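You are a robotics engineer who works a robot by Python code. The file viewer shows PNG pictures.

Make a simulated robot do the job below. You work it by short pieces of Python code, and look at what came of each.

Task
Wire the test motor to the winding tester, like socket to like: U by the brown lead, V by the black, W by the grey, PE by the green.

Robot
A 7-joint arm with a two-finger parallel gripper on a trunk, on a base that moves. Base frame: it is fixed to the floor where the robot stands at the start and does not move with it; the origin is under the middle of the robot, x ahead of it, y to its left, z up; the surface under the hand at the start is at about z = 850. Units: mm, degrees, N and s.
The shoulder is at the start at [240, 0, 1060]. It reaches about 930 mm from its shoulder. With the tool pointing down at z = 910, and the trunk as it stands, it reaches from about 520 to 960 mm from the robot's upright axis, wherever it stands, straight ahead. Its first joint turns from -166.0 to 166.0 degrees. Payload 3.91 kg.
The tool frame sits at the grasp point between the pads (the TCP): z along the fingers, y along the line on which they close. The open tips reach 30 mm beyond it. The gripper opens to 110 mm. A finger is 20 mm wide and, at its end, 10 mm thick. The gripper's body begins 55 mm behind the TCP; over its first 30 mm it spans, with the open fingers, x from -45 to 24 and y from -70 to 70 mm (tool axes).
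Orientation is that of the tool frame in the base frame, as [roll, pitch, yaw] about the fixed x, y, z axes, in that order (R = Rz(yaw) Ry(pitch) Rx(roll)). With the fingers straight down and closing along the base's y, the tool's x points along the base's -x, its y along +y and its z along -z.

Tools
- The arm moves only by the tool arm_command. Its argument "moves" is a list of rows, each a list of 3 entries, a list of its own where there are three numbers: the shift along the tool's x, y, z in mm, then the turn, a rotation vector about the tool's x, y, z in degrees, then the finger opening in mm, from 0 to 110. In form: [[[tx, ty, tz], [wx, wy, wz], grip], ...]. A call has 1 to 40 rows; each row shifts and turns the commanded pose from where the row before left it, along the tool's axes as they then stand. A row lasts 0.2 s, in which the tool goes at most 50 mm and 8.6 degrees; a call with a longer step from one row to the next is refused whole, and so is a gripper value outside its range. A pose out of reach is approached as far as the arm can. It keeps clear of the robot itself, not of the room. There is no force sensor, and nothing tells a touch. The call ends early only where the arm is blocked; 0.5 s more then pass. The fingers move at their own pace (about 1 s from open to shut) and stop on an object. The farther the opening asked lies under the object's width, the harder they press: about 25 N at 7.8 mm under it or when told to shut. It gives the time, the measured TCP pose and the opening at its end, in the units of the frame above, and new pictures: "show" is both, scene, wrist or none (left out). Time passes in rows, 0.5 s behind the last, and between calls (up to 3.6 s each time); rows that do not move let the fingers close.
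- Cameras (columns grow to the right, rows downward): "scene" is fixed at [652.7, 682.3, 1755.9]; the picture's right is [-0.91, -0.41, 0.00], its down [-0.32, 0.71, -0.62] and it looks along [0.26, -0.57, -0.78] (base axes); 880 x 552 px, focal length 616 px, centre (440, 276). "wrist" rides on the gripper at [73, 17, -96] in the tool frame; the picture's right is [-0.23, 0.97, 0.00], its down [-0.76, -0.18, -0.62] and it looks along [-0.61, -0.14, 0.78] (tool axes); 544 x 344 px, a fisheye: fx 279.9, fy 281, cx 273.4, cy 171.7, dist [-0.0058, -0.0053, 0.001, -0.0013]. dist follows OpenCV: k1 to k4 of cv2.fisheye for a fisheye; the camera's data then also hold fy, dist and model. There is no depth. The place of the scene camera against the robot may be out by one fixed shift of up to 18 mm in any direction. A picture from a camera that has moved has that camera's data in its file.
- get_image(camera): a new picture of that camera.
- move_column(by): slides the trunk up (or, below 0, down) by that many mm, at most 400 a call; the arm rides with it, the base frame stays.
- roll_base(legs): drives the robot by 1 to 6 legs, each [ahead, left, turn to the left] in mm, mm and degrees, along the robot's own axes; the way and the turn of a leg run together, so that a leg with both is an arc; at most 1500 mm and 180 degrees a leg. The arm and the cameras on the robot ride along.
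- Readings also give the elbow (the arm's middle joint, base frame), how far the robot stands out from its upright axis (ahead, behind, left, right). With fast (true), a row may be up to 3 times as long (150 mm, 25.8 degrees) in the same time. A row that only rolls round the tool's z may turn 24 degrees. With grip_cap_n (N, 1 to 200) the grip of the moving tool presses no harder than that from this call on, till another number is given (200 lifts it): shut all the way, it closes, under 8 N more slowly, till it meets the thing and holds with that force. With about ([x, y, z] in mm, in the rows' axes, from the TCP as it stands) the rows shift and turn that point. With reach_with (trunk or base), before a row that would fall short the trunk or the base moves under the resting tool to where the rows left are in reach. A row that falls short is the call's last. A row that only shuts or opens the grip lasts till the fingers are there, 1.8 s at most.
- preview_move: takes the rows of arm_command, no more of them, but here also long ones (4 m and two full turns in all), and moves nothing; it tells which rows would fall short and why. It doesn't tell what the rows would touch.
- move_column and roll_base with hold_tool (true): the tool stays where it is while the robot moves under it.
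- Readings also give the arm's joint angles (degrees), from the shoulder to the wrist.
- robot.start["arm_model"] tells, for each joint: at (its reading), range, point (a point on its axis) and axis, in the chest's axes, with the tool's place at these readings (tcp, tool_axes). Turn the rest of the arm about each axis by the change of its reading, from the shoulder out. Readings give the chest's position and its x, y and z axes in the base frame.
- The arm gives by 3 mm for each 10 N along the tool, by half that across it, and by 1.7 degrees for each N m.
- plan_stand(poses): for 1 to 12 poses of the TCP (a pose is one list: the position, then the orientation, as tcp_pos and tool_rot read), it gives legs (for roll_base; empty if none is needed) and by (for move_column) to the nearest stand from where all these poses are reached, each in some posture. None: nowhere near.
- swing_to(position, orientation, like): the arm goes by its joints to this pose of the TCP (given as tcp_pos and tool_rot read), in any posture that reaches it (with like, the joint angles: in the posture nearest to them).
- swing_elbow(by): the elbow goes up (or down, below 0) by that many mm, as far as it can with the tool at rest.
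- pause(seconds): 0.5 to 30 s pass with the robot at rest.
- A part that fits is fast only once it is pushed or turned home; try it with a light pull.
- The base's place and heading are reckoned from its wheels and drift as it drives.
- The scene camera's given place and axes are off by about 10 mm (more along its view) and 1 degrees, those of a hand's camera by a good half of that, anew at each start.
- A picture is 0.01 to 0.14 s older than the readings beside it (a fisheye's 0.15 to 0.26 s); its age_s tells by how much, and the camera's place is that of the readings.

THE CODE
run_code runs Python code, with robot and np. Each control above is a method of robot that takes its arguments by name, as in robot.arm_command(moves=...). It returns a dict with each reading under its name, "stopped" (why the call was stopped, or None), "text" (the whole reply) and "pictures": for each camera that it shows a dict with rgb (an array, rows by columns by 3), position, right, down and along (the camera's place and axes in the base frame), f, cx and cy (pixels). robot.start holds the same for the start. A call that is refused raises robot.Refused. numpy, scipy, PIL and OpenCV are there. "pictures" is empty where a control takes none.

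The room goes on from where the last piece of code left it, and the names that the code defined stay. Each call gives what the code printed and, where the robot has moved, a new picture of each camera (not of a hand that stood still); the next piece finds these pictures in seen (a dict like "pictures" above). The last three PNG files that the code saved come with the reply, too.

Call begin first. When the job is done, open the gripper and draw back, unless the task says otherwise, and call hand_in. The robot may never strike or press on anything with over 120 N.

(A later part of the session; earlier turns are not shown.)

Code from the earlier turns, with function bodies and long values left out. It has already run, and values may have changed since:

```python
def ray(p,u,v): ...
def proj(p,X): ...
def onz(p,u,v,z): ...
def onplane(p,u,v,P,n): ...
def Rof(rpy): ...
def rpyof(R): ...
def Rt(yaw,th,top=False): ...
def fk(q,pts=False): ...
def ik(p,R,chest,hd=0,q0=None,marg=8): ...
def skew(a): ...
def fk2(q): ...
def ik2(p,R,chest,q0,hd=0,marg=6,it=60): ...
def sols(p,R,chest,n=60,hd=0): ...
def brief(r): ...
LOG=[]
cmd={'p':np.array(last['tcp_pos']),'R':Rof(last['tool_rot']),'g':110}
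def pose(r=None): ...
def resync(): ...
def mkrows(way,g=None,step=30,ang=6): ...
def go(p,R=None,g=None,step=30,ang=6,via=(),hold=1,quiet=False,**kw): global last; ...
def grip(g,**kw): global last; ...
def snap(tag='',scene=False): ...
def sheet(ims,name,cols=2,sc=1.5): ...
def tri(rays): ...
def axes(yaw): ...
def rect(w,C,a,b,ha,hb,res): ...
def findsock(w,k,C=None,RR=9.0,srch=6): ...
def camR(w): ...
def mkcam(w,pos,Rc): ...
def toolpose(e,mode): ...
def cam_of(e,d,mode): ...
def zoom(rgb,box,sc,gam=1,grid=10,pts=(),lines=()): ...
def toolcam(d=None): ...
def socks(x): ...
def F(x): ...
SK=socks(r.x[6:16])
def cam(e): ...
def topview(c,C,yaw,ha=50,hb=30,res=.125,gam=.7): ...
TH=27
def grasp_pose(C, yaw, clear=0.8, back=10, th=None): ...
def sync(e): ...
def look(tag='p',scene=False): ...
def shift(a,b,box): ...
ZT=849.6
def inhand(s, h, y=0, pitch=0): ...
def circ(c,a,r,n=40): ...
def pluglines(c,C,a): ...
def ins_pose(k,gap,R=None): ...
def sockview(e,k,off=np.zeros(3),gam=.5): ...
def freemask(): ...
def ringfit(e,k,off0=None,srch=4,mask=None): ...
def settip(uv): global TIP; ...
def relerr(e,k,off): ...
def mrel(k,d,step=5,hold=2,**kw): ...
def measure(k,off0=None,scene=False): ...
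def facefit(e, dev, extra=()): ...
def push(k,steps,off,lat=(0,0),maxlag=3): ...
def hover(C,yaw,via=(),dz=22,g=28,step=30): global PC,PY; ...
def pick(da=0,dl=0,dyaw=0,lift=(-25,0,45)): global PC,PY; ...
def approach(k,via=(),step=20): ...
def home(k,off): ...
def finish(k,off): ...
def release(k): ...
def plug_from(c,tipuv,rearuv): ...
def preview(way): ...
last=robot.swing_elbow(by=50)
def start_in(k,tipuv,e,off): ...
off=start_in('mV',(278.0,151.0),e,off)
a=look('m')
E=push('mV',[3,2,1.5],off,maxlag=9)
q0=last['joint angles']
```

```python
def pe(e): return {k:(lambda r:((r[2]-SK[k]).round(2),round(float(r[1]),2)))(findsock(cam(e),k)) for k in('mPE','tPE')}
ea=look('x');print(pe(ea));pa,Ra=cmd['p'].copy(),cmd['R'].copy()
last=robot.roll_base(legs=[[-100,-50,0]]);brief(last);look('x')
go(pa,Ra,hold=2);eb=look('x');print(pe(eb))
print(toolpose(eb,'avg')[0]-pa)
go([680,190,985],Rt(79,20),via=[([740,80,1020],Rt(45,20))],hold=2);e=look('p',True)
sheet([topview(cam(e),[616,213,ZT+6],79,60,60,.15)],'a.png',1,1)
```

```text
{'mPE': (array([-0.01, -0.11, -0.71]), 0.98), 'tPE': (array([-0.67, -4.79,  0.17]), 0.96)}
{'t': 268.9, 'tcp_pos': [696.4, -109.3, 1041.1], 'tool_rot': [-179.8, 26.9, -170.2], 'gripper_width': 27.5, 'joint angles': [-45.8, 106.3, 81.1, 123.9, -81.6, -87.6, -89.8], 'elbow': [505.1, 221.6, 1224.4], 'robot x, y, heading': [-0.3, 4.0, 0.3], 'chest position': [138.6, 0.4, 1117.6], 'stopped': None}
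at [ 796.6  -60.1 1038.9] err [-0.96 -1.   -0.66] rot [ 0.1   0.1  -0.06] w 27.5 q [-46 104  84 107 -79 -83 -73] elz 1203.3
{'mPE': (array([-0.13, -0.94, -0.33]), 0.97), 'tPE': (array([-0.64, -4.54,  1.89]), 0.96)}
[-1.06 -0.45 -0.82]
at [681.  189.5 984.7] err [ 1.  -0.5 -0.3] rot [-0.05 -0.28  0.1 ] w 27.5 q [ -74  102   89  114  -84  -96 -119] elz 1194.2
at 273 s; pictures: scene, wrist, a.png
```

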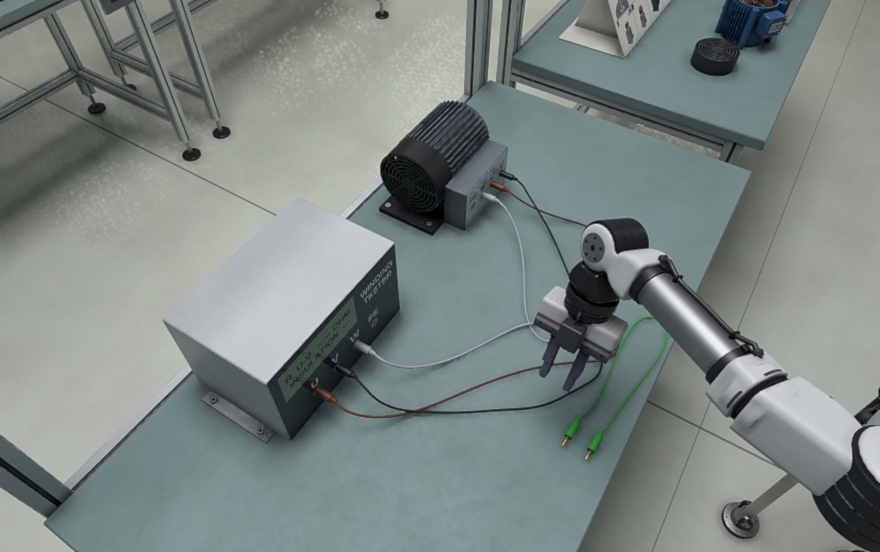

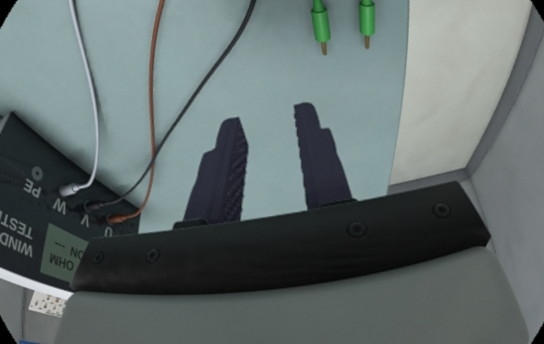

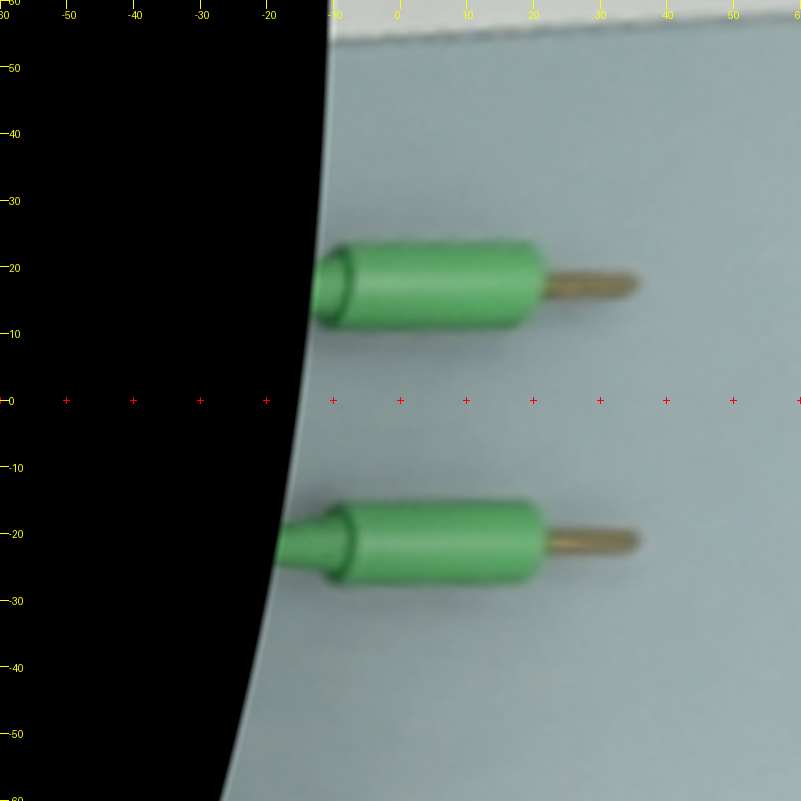

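```python
f,l,z=axes(79)
G2=np.array([616,213,0])+f*7+l*17.3
e=hover(np.array([616,213,0])+f*7-l*21.3,79.3)
```

```text
at [635.3 201.6 904. ] err [-0.14  0.64  1.22] rot [ 0.25  0.22 -0.26] w 27.5 q [ -77   99  100  125  -70  -93 -128] elz 1173.8
at 275 s; pictures: scene, wrist, a.png
```

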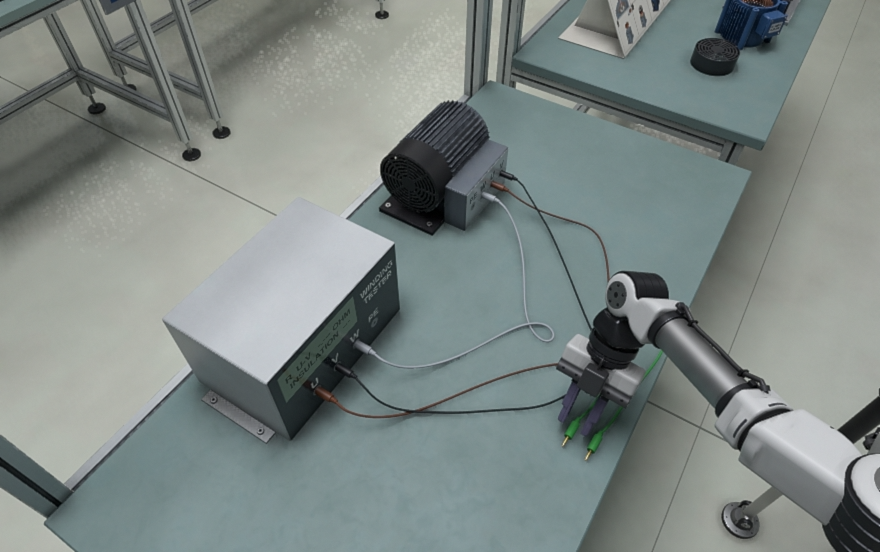

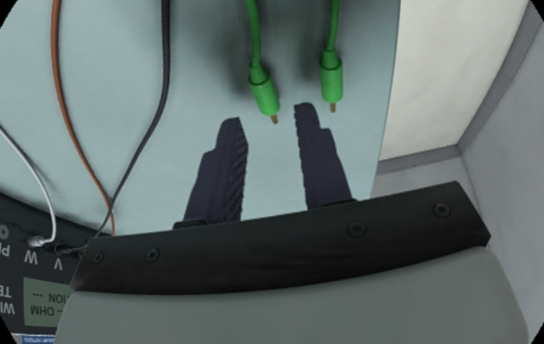

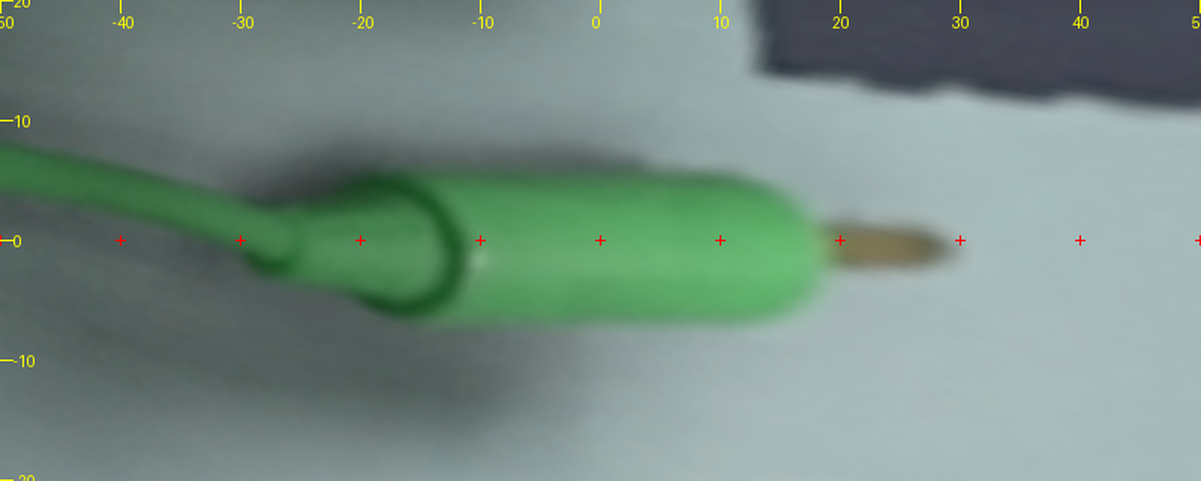

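```python
pick(-1.0,-.5,0,lift=(0,-25,60))
```

```text
at [636.8 201.3 881.3] err [1.06 1.42 0.42] rot [-0.11 -0.07 -0.35] w 27.4 q [ -76   97  103  124  -67  -92 -129] elz 1155.7
tip height 0.6385700197265578
grip 11.1 None
at [660.2 197.5 953.1] err [ 0.    0.49 -0.31] rot [ 0.02  0.03 -0.06] w 11.1 q [ -75  103   94  121  -76  -95 -125] elz 1194.5
at 280 s; pictures: scene, wrist, a.png
```

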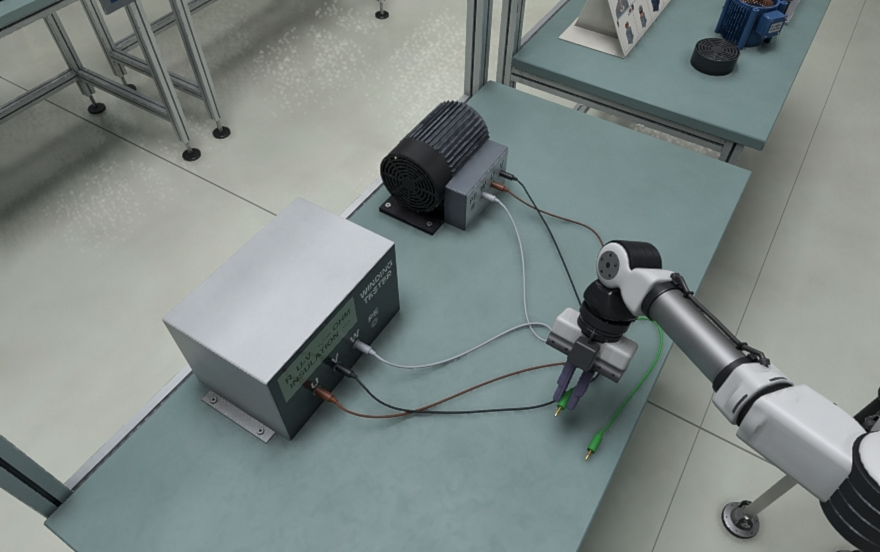

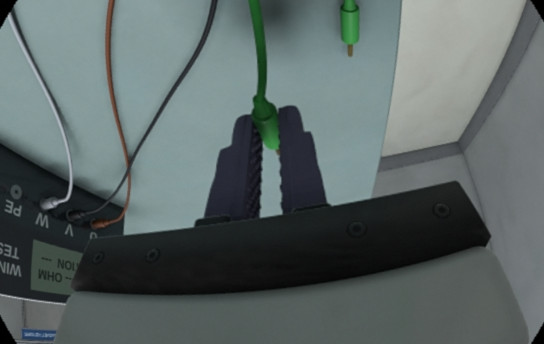

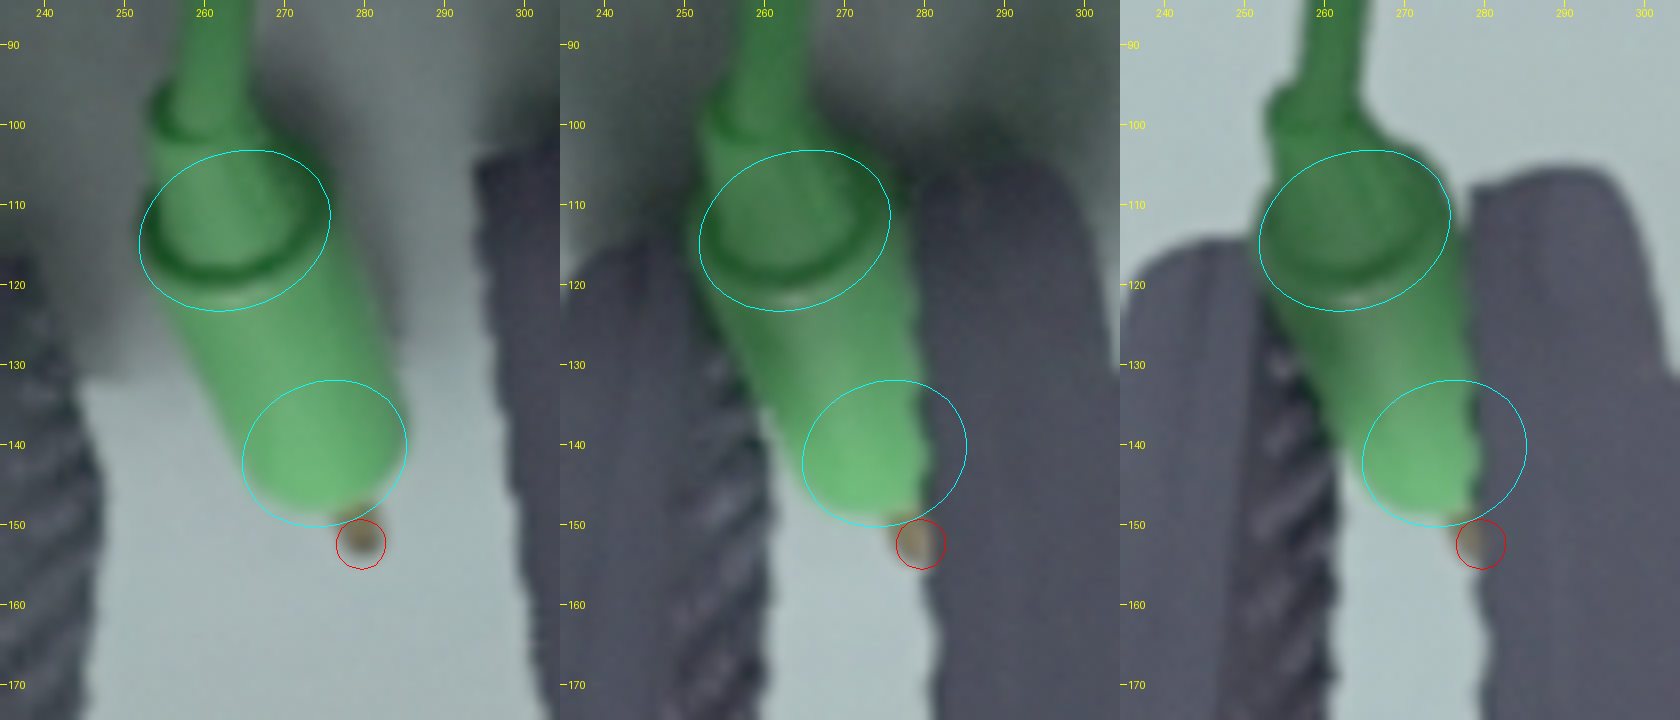

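```python
HC,HA=inhand(9.2,5.3,0,.3);settip((278.7,151.5))
go([865,-110,965],Rt(-5,TH),via=[([760,150,975],Rt(55,TH)),([830,30,975],Rt(25,TH))],step=18,ang=5);look('m')
e,off,d=approach('mPE')
```

```text
tip shift [ 0.11 -0.37  0.28]
at [ 867.5 -110.9  964.5] err [ 2.5 -0.9 -0.5] rot [-0.06  0.31  0.15] w 11.1 q [-35  97  93  93 -75 -71 -56] elz 1163.2
at [ 901.1 -129.9  925.4] err [ 0.1   0.15 -0.13] rot [-0.07  0.11 -0.02] w 11.1 q [-30  94  95  84 -74 -67 -50] elz 1134.9
off [-0.03 -0.21 -1.95] q 0.96 -> gap,left,up [10.36 -4.31 -1.59] {}
at 288 s; pictures: scene, wrist, a.png
```

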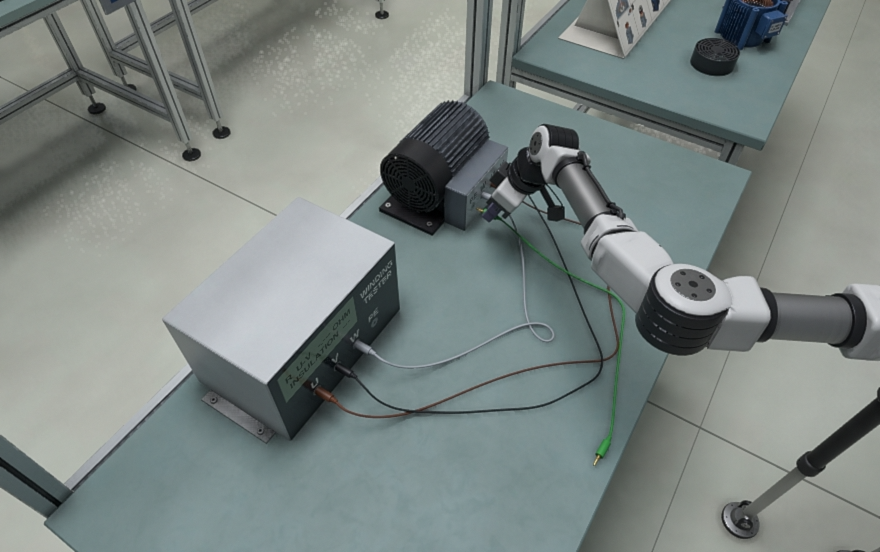

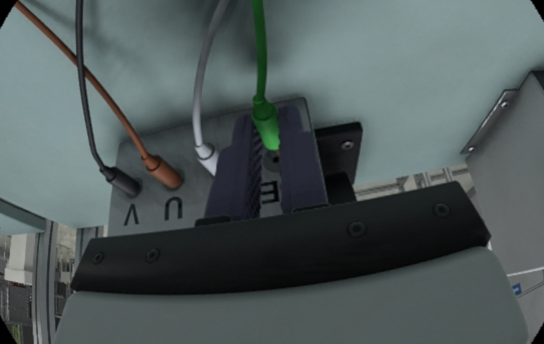

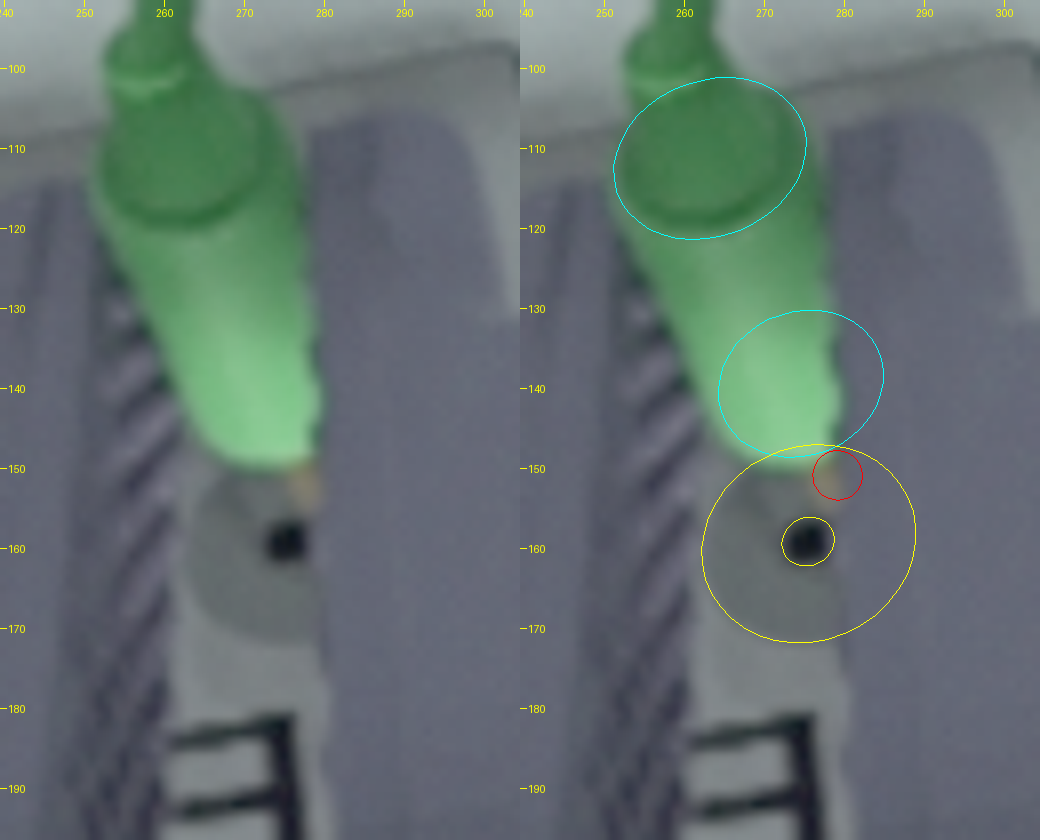

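```python
off=start_in('mPE',(278.4,152.0),e,off)
```

```text
tip shift [ 0.21 -0.61  0.53]
off [-0.13 -0.95 -1.7 ] q 0.92 -> gap,left,up [ 4.27  0.54 -0.66] {}
off [-0.02 -0.12 -2.71] q 0.91 -> gap,left,up [ 3.43  0.67 -1.08] {}
gap,l,u [0.62 0.25 0.37] q 0.85 vis None lag [-0.29  0.27 -0.76] rot [ 0.03 -0.05  0.01] w 11.1
gap,l,u [-0.55  0.39  0.22] q 0.86 vis None lag [ 0.52  0.11 -0.17] rot [ 0.05 -0.    0.01] w 11.1
gap,l,u [-2.84  0.2  -0.51] q 0.91 vis None lag [ 0.33 -0.06 -0.95] rot [ 0.05 -0.23  0.18] w 11.1
gap,l,u [-4.44  0.25 -0.04] q 0.91 vis None lag [ 0.66  0.44 -1.18] rot [ 0.07 -0.06  0.09] w 11.1
at 293 s; pictures: scene, wrist, a.png
```

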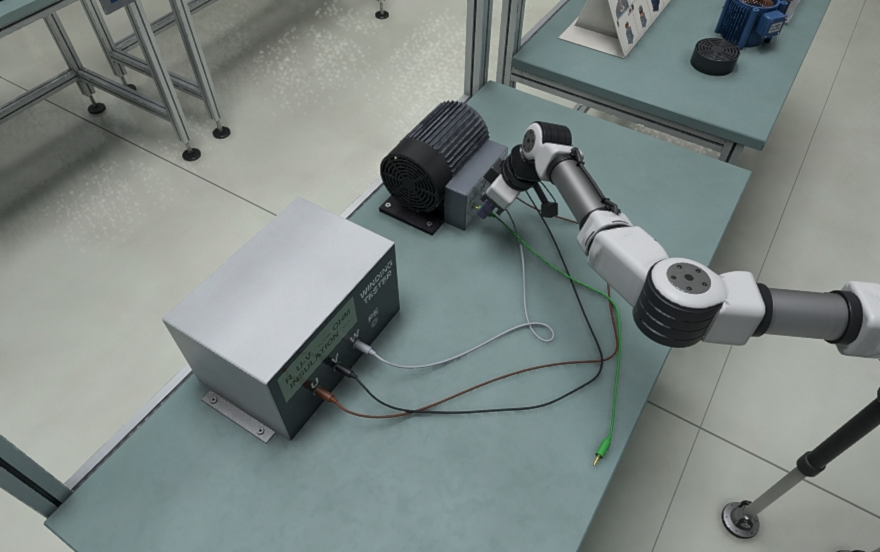

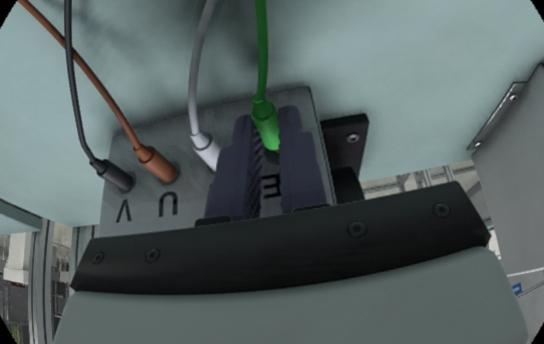

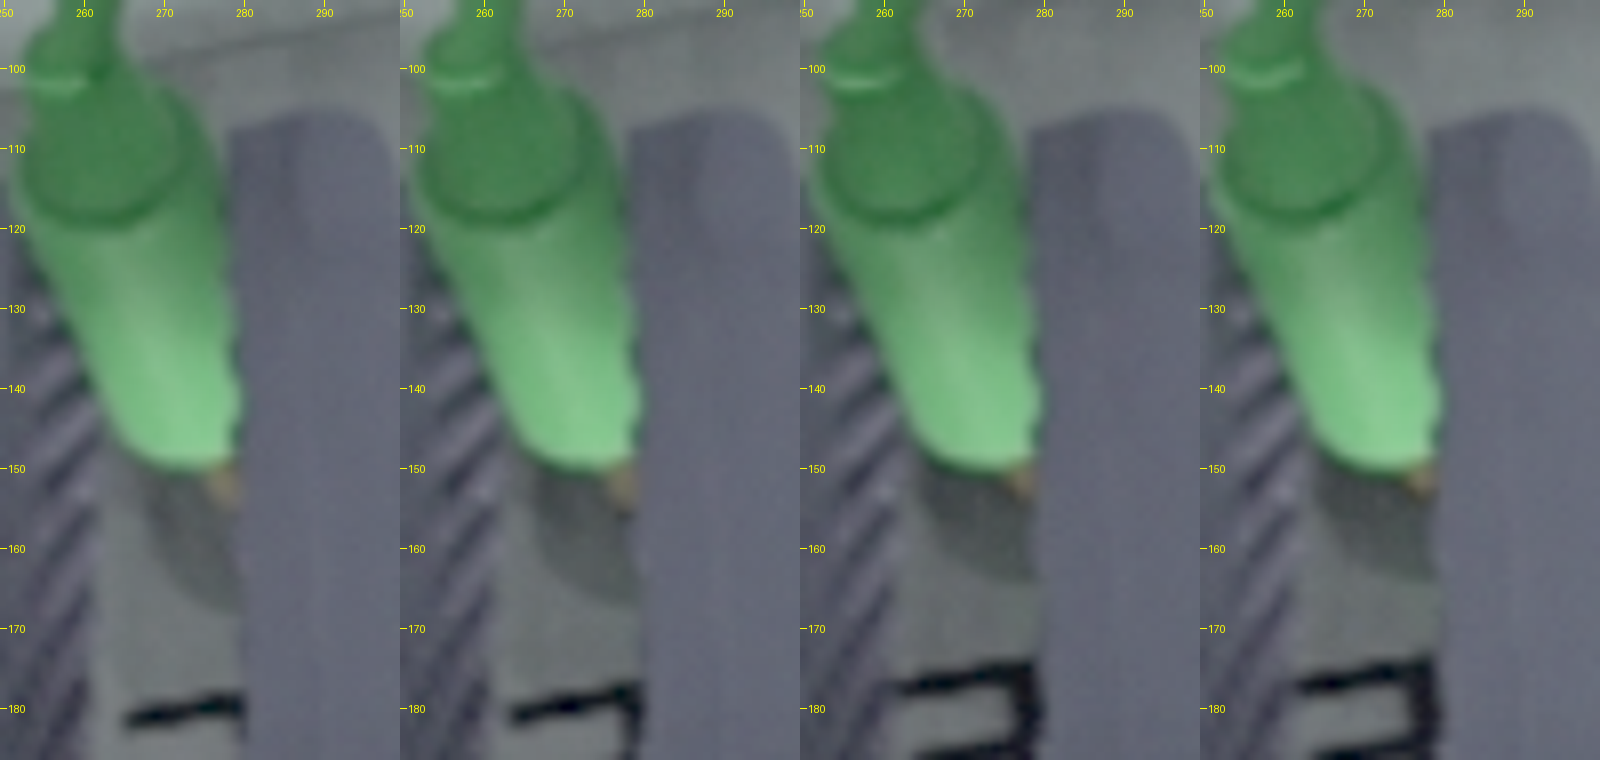

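```python
ES=home('mPE',off)
```

```text
gap,l,u [-6.79  0.14  0.  ] q 0.93 vis None lag [ 1.29 -0.09 -0.54] rot [ 0.12 -0.03  0.14] w 11.1
gap,l,u [-9.92  0.17  0.54] q 0.87 vis None lag [ 1.15 -0.1  -0.79] rot [ 0.09 -0.02  0.18] w 11.1
gap,l,u [-10.89  -0.31   0.14] q 0.91 vis None lag [ 1.97 -0.34  0.21] rot [0.15 0.44 0.13] w 11.1
gap,l,u [-11.21  -0.51  -0.16] q 0.93 vis None lag [ 3.64  0.08 -1.09] rot [0.19 0.46 0.11] w 11.1
gap,l,u [-13.16   0.01   0.53] q 0.91 vis None lag [ 3.64 -0.04 -1.12] rot [0.2  0.57 0.18] w 11.1
gap,l,u [-14.13  -0.34  -0.37] q 0.93 vis None lag [ 4.67  0.3  -0.6 ] rot [0.21 0.58 0.21] w 11.1
gap,l,u [-16.83   0.13   0.4 ] q 0.92 vis None lag [ 3.48 -0.06 -1.25] rot [0.17 0.56 0.12] w 11.1
gap,l,u [-16.98   0.04   0.11] q 0.91 vis None lag [ 4.78 -0.1  -1.51] rot [0.21 0.65 0.11] w 11.1
gap,l,u [-16.97   0.33   0.52] q 0.88 vis None lag [ 6.14 -0.02 -2.14] rot [0.33 0.95 0.24] w 11.1
gap,l,u [-17.47  -0.35   0.5 ] q 0.9 vis None lag [ 6.95 -0.73 -1.92] rot [0.47 1.36 0.16] w 11.1
at 302 s; pictures: scene, wrist, a.png
```

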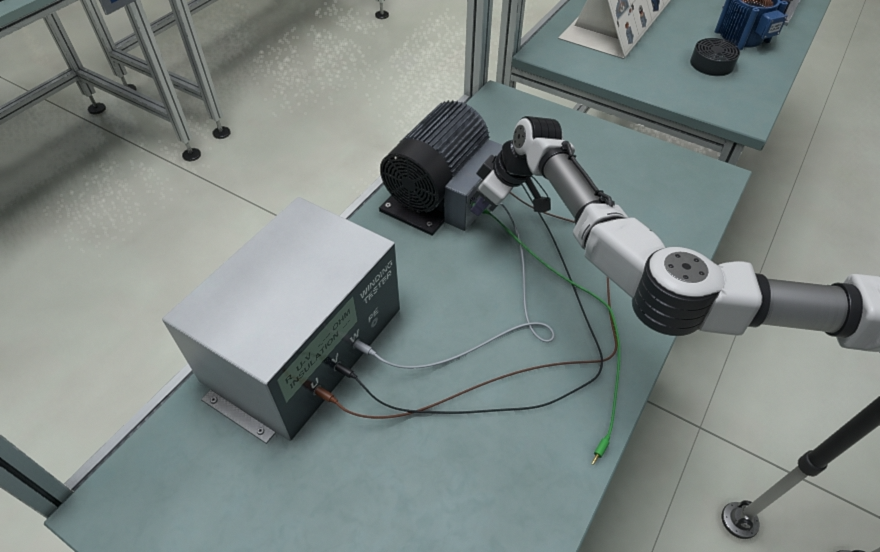

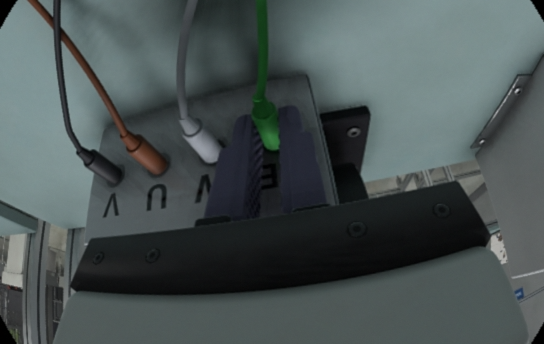

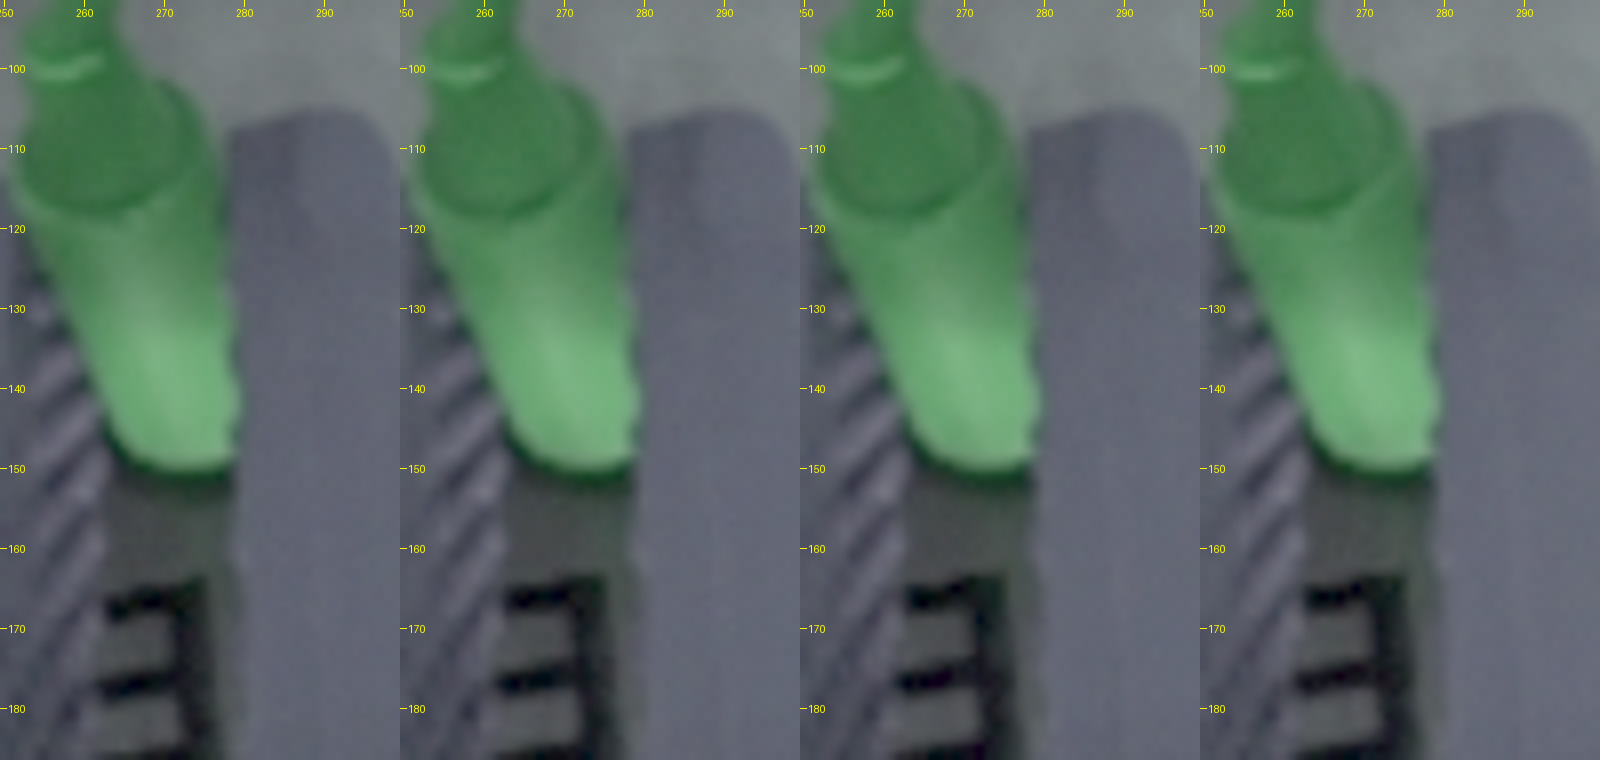

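```python
push('mPE',[-6.5],off,lat=(0,1.2),maxlag=9)
grip(20);mrel('mPE',[-3,0,0],quiet=True);grip(0);a=look('m')
E=push('mPE',[3,2,1.5],off,maxlag=9)
sheet([zoom(x['w']['rgb'],(250,92,300,187),8,.5) for x in [a]+E],'b.png',4,1)
finish('mPE',off)
```

```text
gap,l,u [-17.31   0.11   0.26] q 0.88 vis None lag [ 1.13 -0.79  0.21] rot [0.06 0.27 0.11] w 11.1
grip 20.5 None
grip 11.4 None
gap,l,u [-15.49  -0.03  -0.78] q 0.83 vis None lag [ 2.56 -0.23  0.3 ] rot [ 0.01  0.36 -0.13] w 11.4
gap,l,u [-15.58  -0.1   -0.61] q 0.86 vis None lag [ 4.23  0.21 -0.3 ] rot [0.21 0.88 0.09] w 11.4
gap,l,u [-15.92   0.05  -0.12] q 0.86 vis None lag [ 5.26  0.23 -0.41] rot [0.28 1.15 0.09] w 11.4
gap,l,u [-15.47  -0.11  -0.99] q 0.9 vis None lag [-0.42  0.42 -0.18] rot [-0.1  -0.21  0.03] w 11.4
gap,l,u [-15.93   0.32  -0.43] q 0.89 vis None lag [ 4.67  0.36 -0.63] rot [0.18 0.76 0.11] w 11.4
gap,l,u [-15.79   0.08  -0.45] q 0.86 vis None lag [ 1.23  0.24 -0.2 ] rot [0.1  0.29 0.12] w 11.4
grip 22.3 None
at [ 888.5 -131.4  984.6] err [-0.07  0.77  0.88] rot [-0.24 -0.06  0.13] w 22.3 q [-31  97  91  86 -76 -72 -51] elz 1163.6
at 314 s; pictures: scene, wrist, b.png, a.png
```

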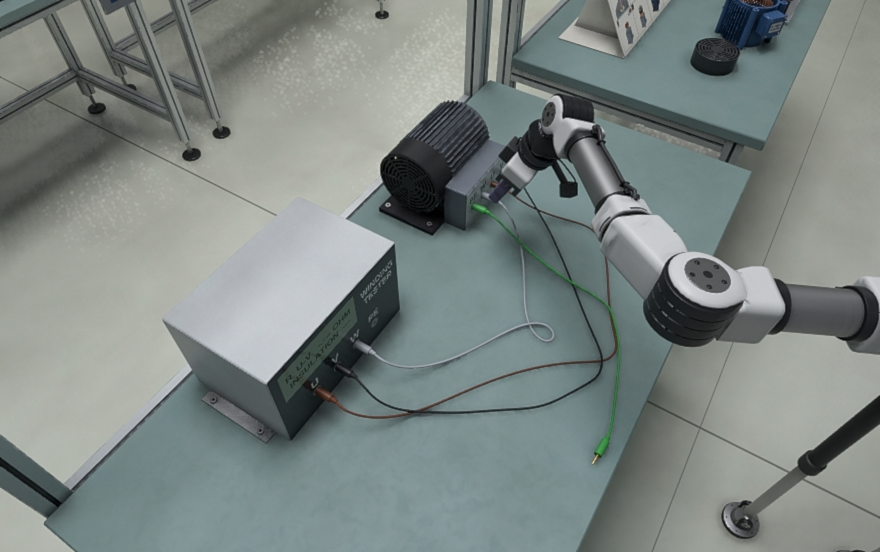

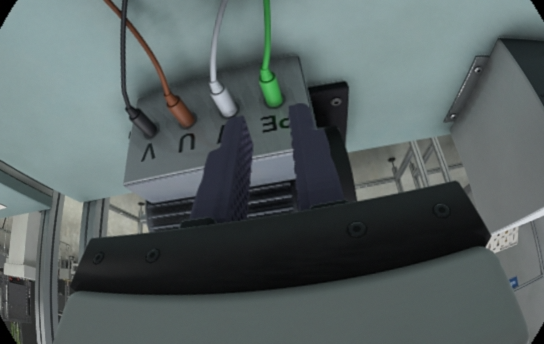

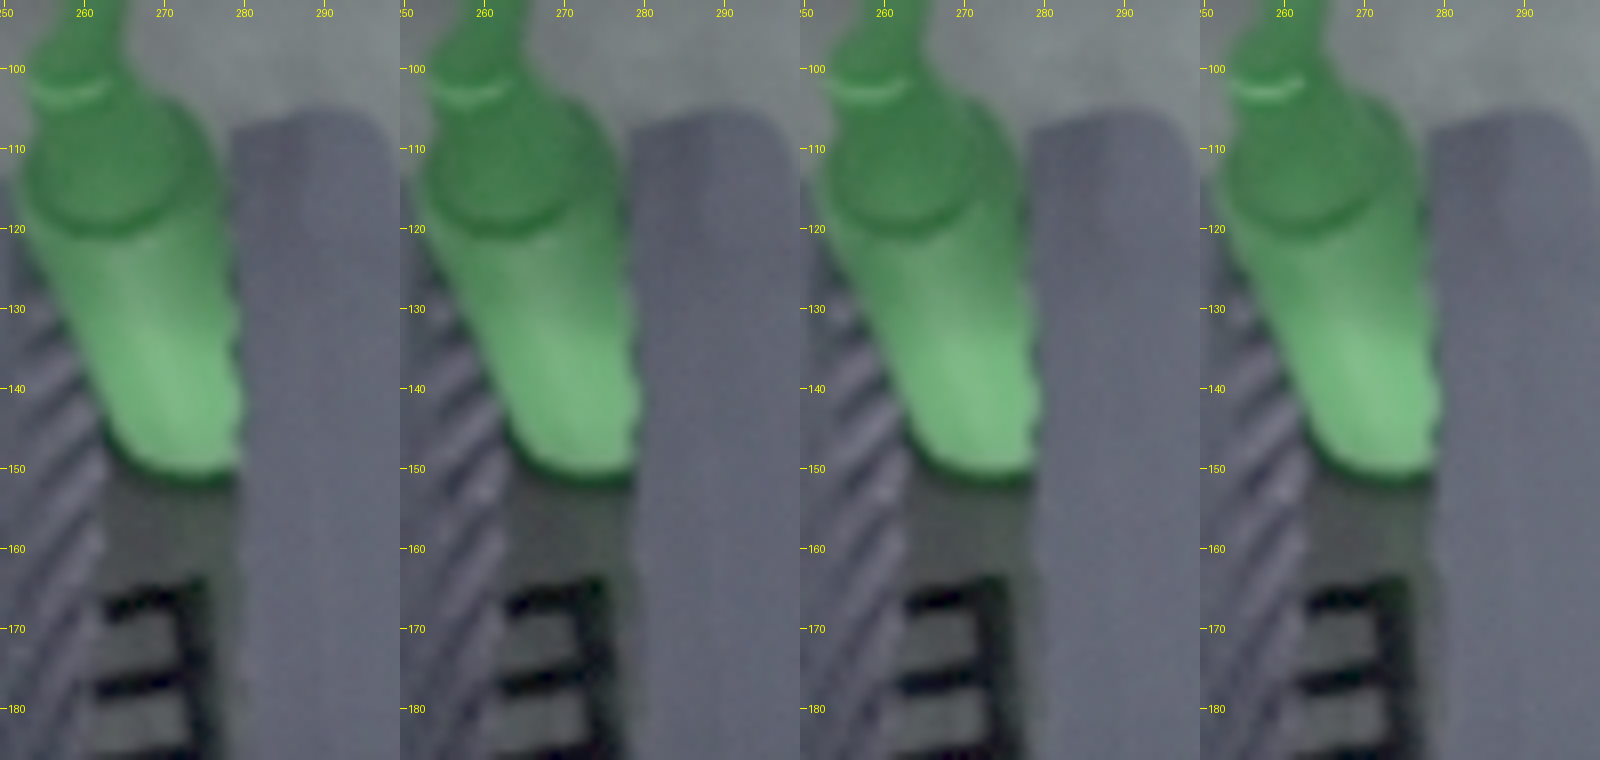

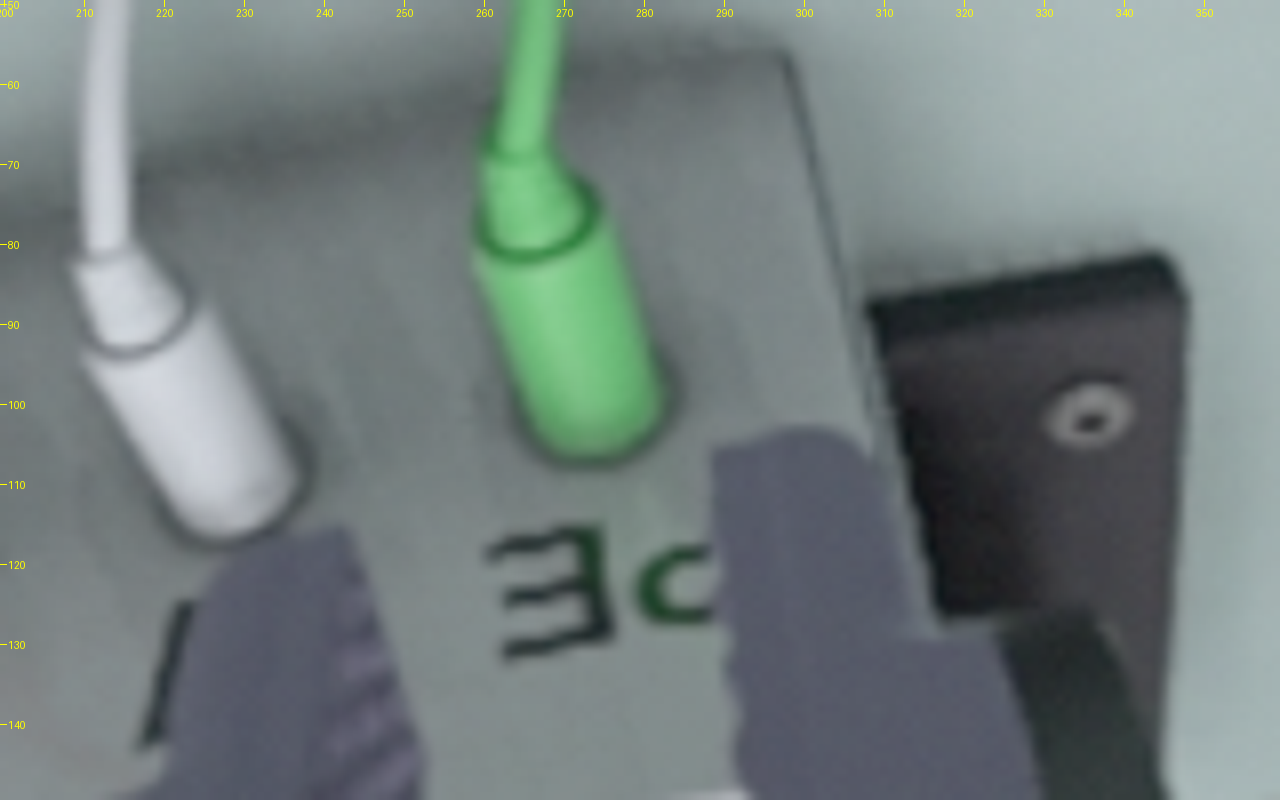

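```python
C,y=plug_from(LOG[-1]['s'],(593,464),(608,436))
go([600,195,965],Rt(79,22),g=28,via=[([800,-30,1020],Rt(20,22)),([690,130,1010],Rt(55,22))],hold=2);e=look('p',True)
sheet([topview(cam(e),[590,225,ZT+6],79,60,50,.125)],'a.png',1,1)
```

```text
[590.55 261.62 855.6 ] [581.47 208.55 855.6 ] 53.84236219973689 80.29191808577369
at [601.2 191.8 964.7] err [ 1.2 -3.2 -0.3] rot [ 0.16 -0.22 -0.18] w 28.4 q [ -84  102   90  130  -81  -94 -125] elz 1203.6
at 318 s; pictures: scene, wrist, a.png
```

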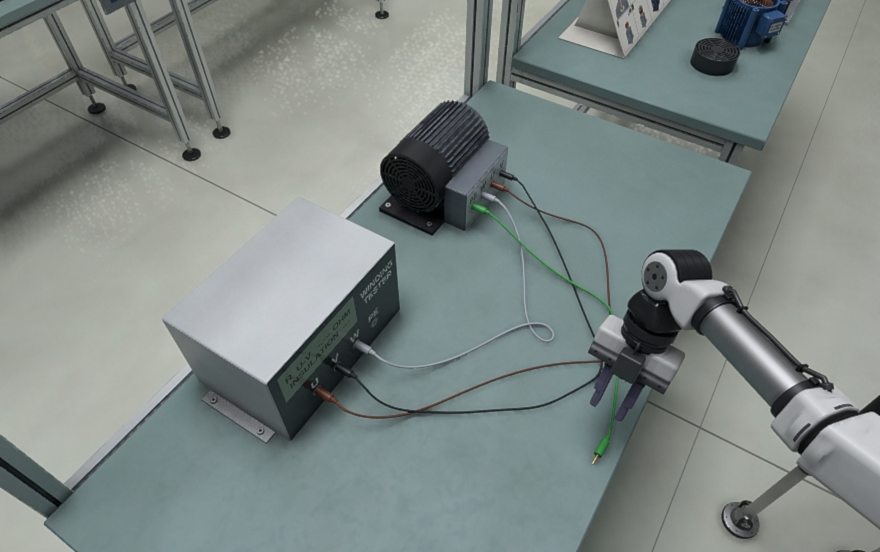

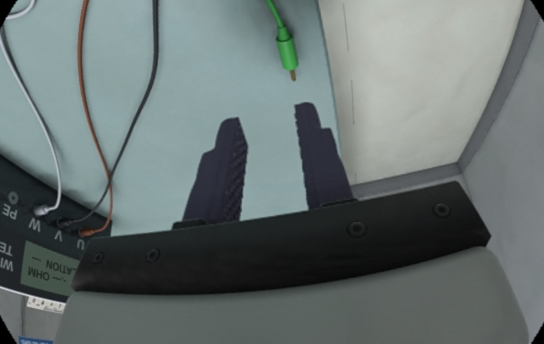

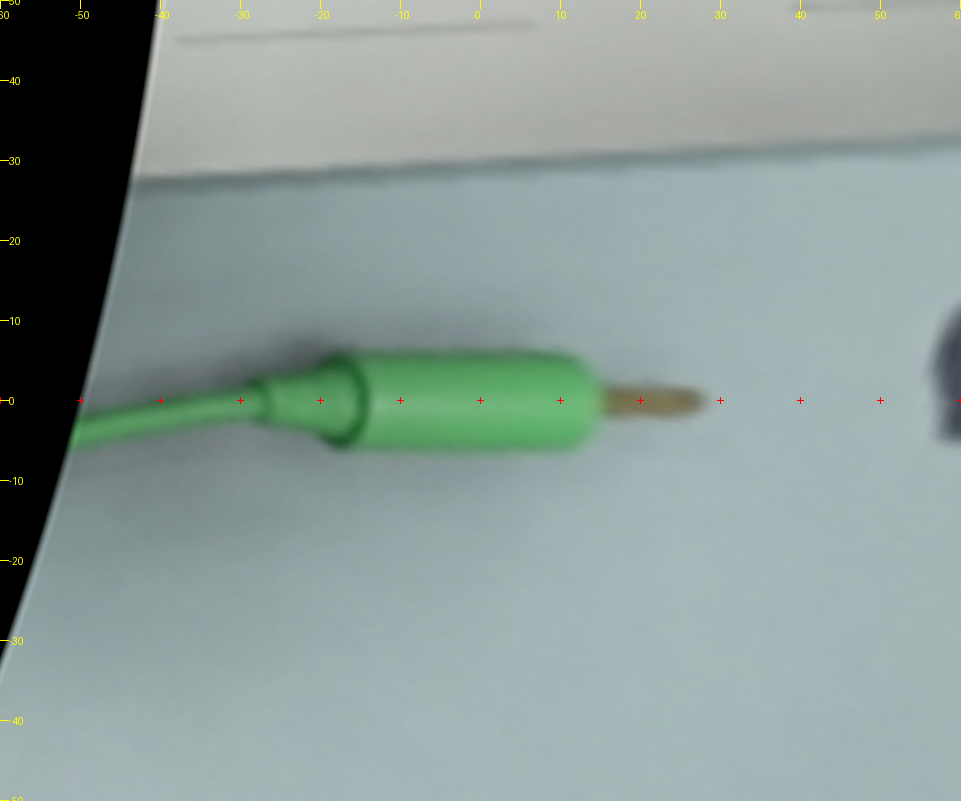

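```python
e=hover(np.array([590,225,0])-axes(79)[0]*1.5,79)
```

```text
at [585.7 209.7 904.2] err [-1.13  1.01  1.42] rot [-0.52  0.47 -0.22] w 28.4 q [ -84  100  101  133  -69  -92 -128] elz 1179.6
at 319 s; pictures: scene, wrist, a.png
```

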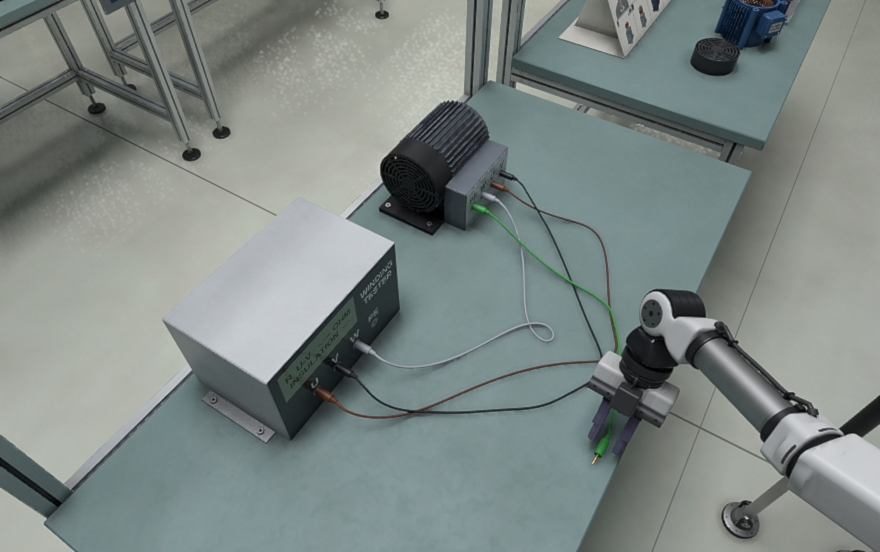

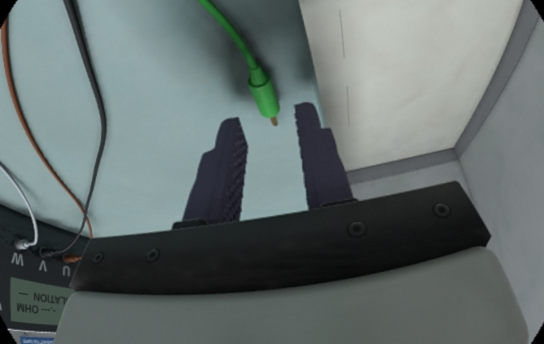

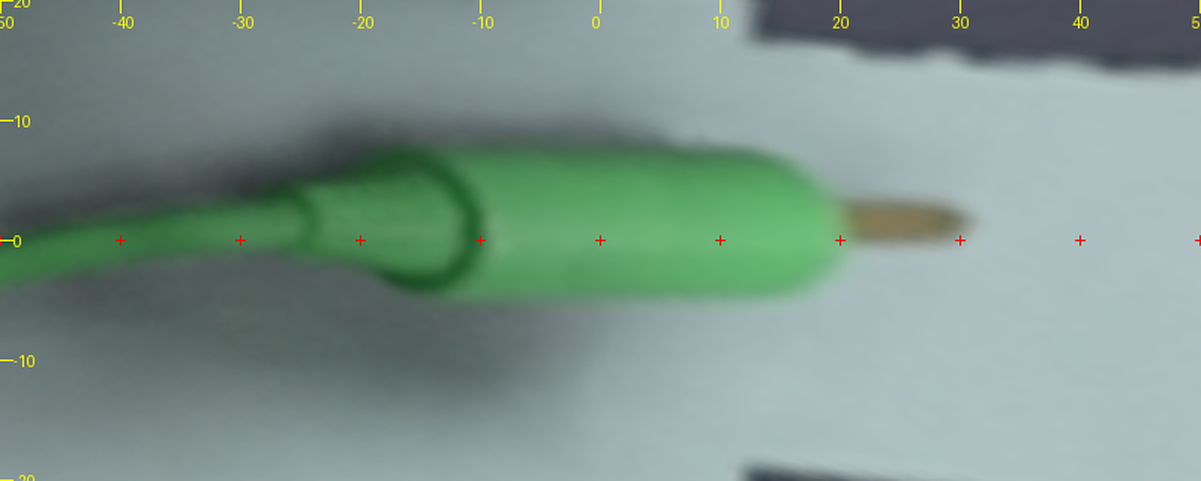

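```python
pick(-0.5,1.5,0,lift=(-10,-35,55))
```

```text
at [584.2 208.1 882. ] err [-1.06 -0.39  1.12] rot [ 0.29 -0.06  0.  ] w 28.4 q [ -84   98  105  133  -64  -91 -130] elz 1163.2
tip height 0.664319978234289
grip 11.7 None
at [617.2 193.6 948.2] err [ 0.43  1.79 -0.23] rot [ 0.01  0.01 -0.07] w 11.7 q [ -79  102   95  129  -75  -95 -128] elz 1197.9
at 324 s; pictures: scene, wrist, a.png
```

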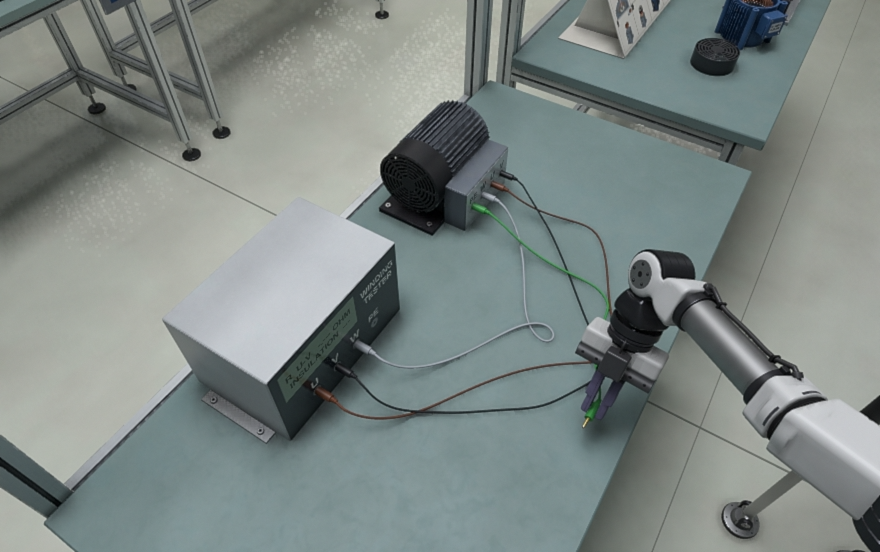

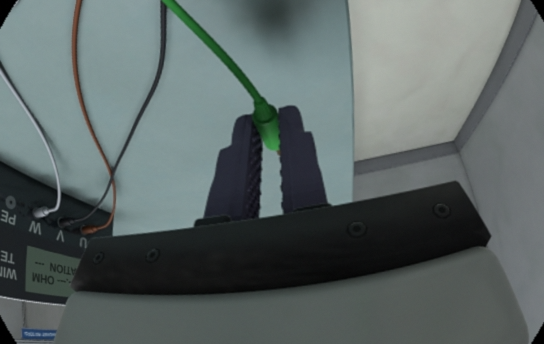

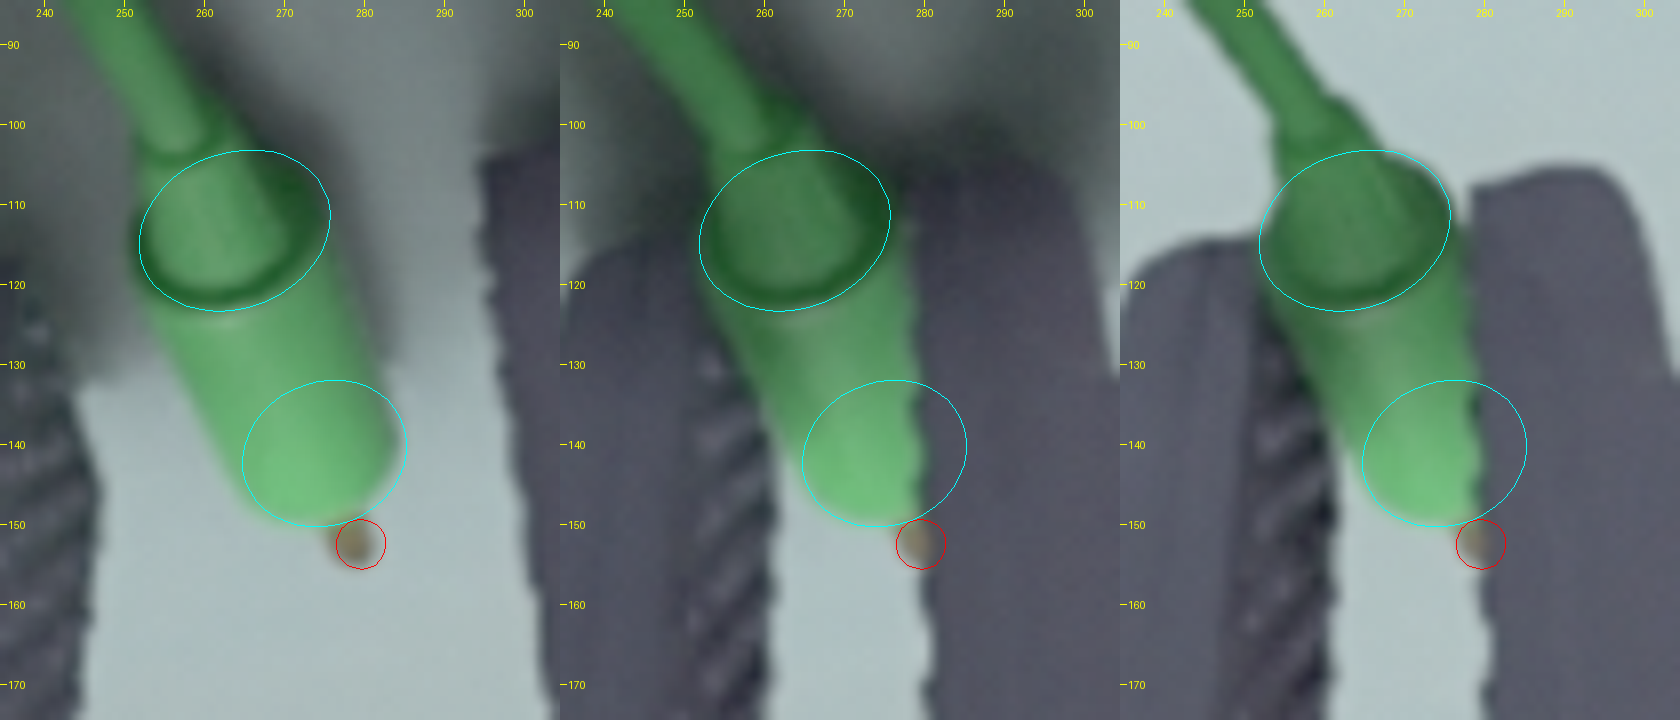

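```python
HC,HA=inhand(10.5,5.5,0,.3);settip((279.2,152.4))
go([880,185,965],Rt(-3,TH),via=[([710,190,975],Rt(55,TH)),([800,190,975],Rt(25,TH))],step=18,ang=5);look('t')
e,off,d=approach('tPE')
```

```text
tip shift [ 0.02 -0.29  0.11]
at [879.  183.9 965.5] err [-1.  -1.1  0.5] rot [-0.02 -0.4   0.  ] w 11.7 q [-62  94  91  85 -84 -64 -23] elz 1148.1
at [943.4 196.3 925.6] err [ 0.21 -0.28 -0.01] rot [ 0.07 -0.11 -0.18] w 11.7 q [-51  89  91  64 -87 -62  -6] elz 1121.3
off [-0.29 -2.06 -0.24] q 0.93 -> gap,left,up [ 9.85 -5.28 -0.6 ] {}
at 331 s; pictures: scene, wrist, a.png
```

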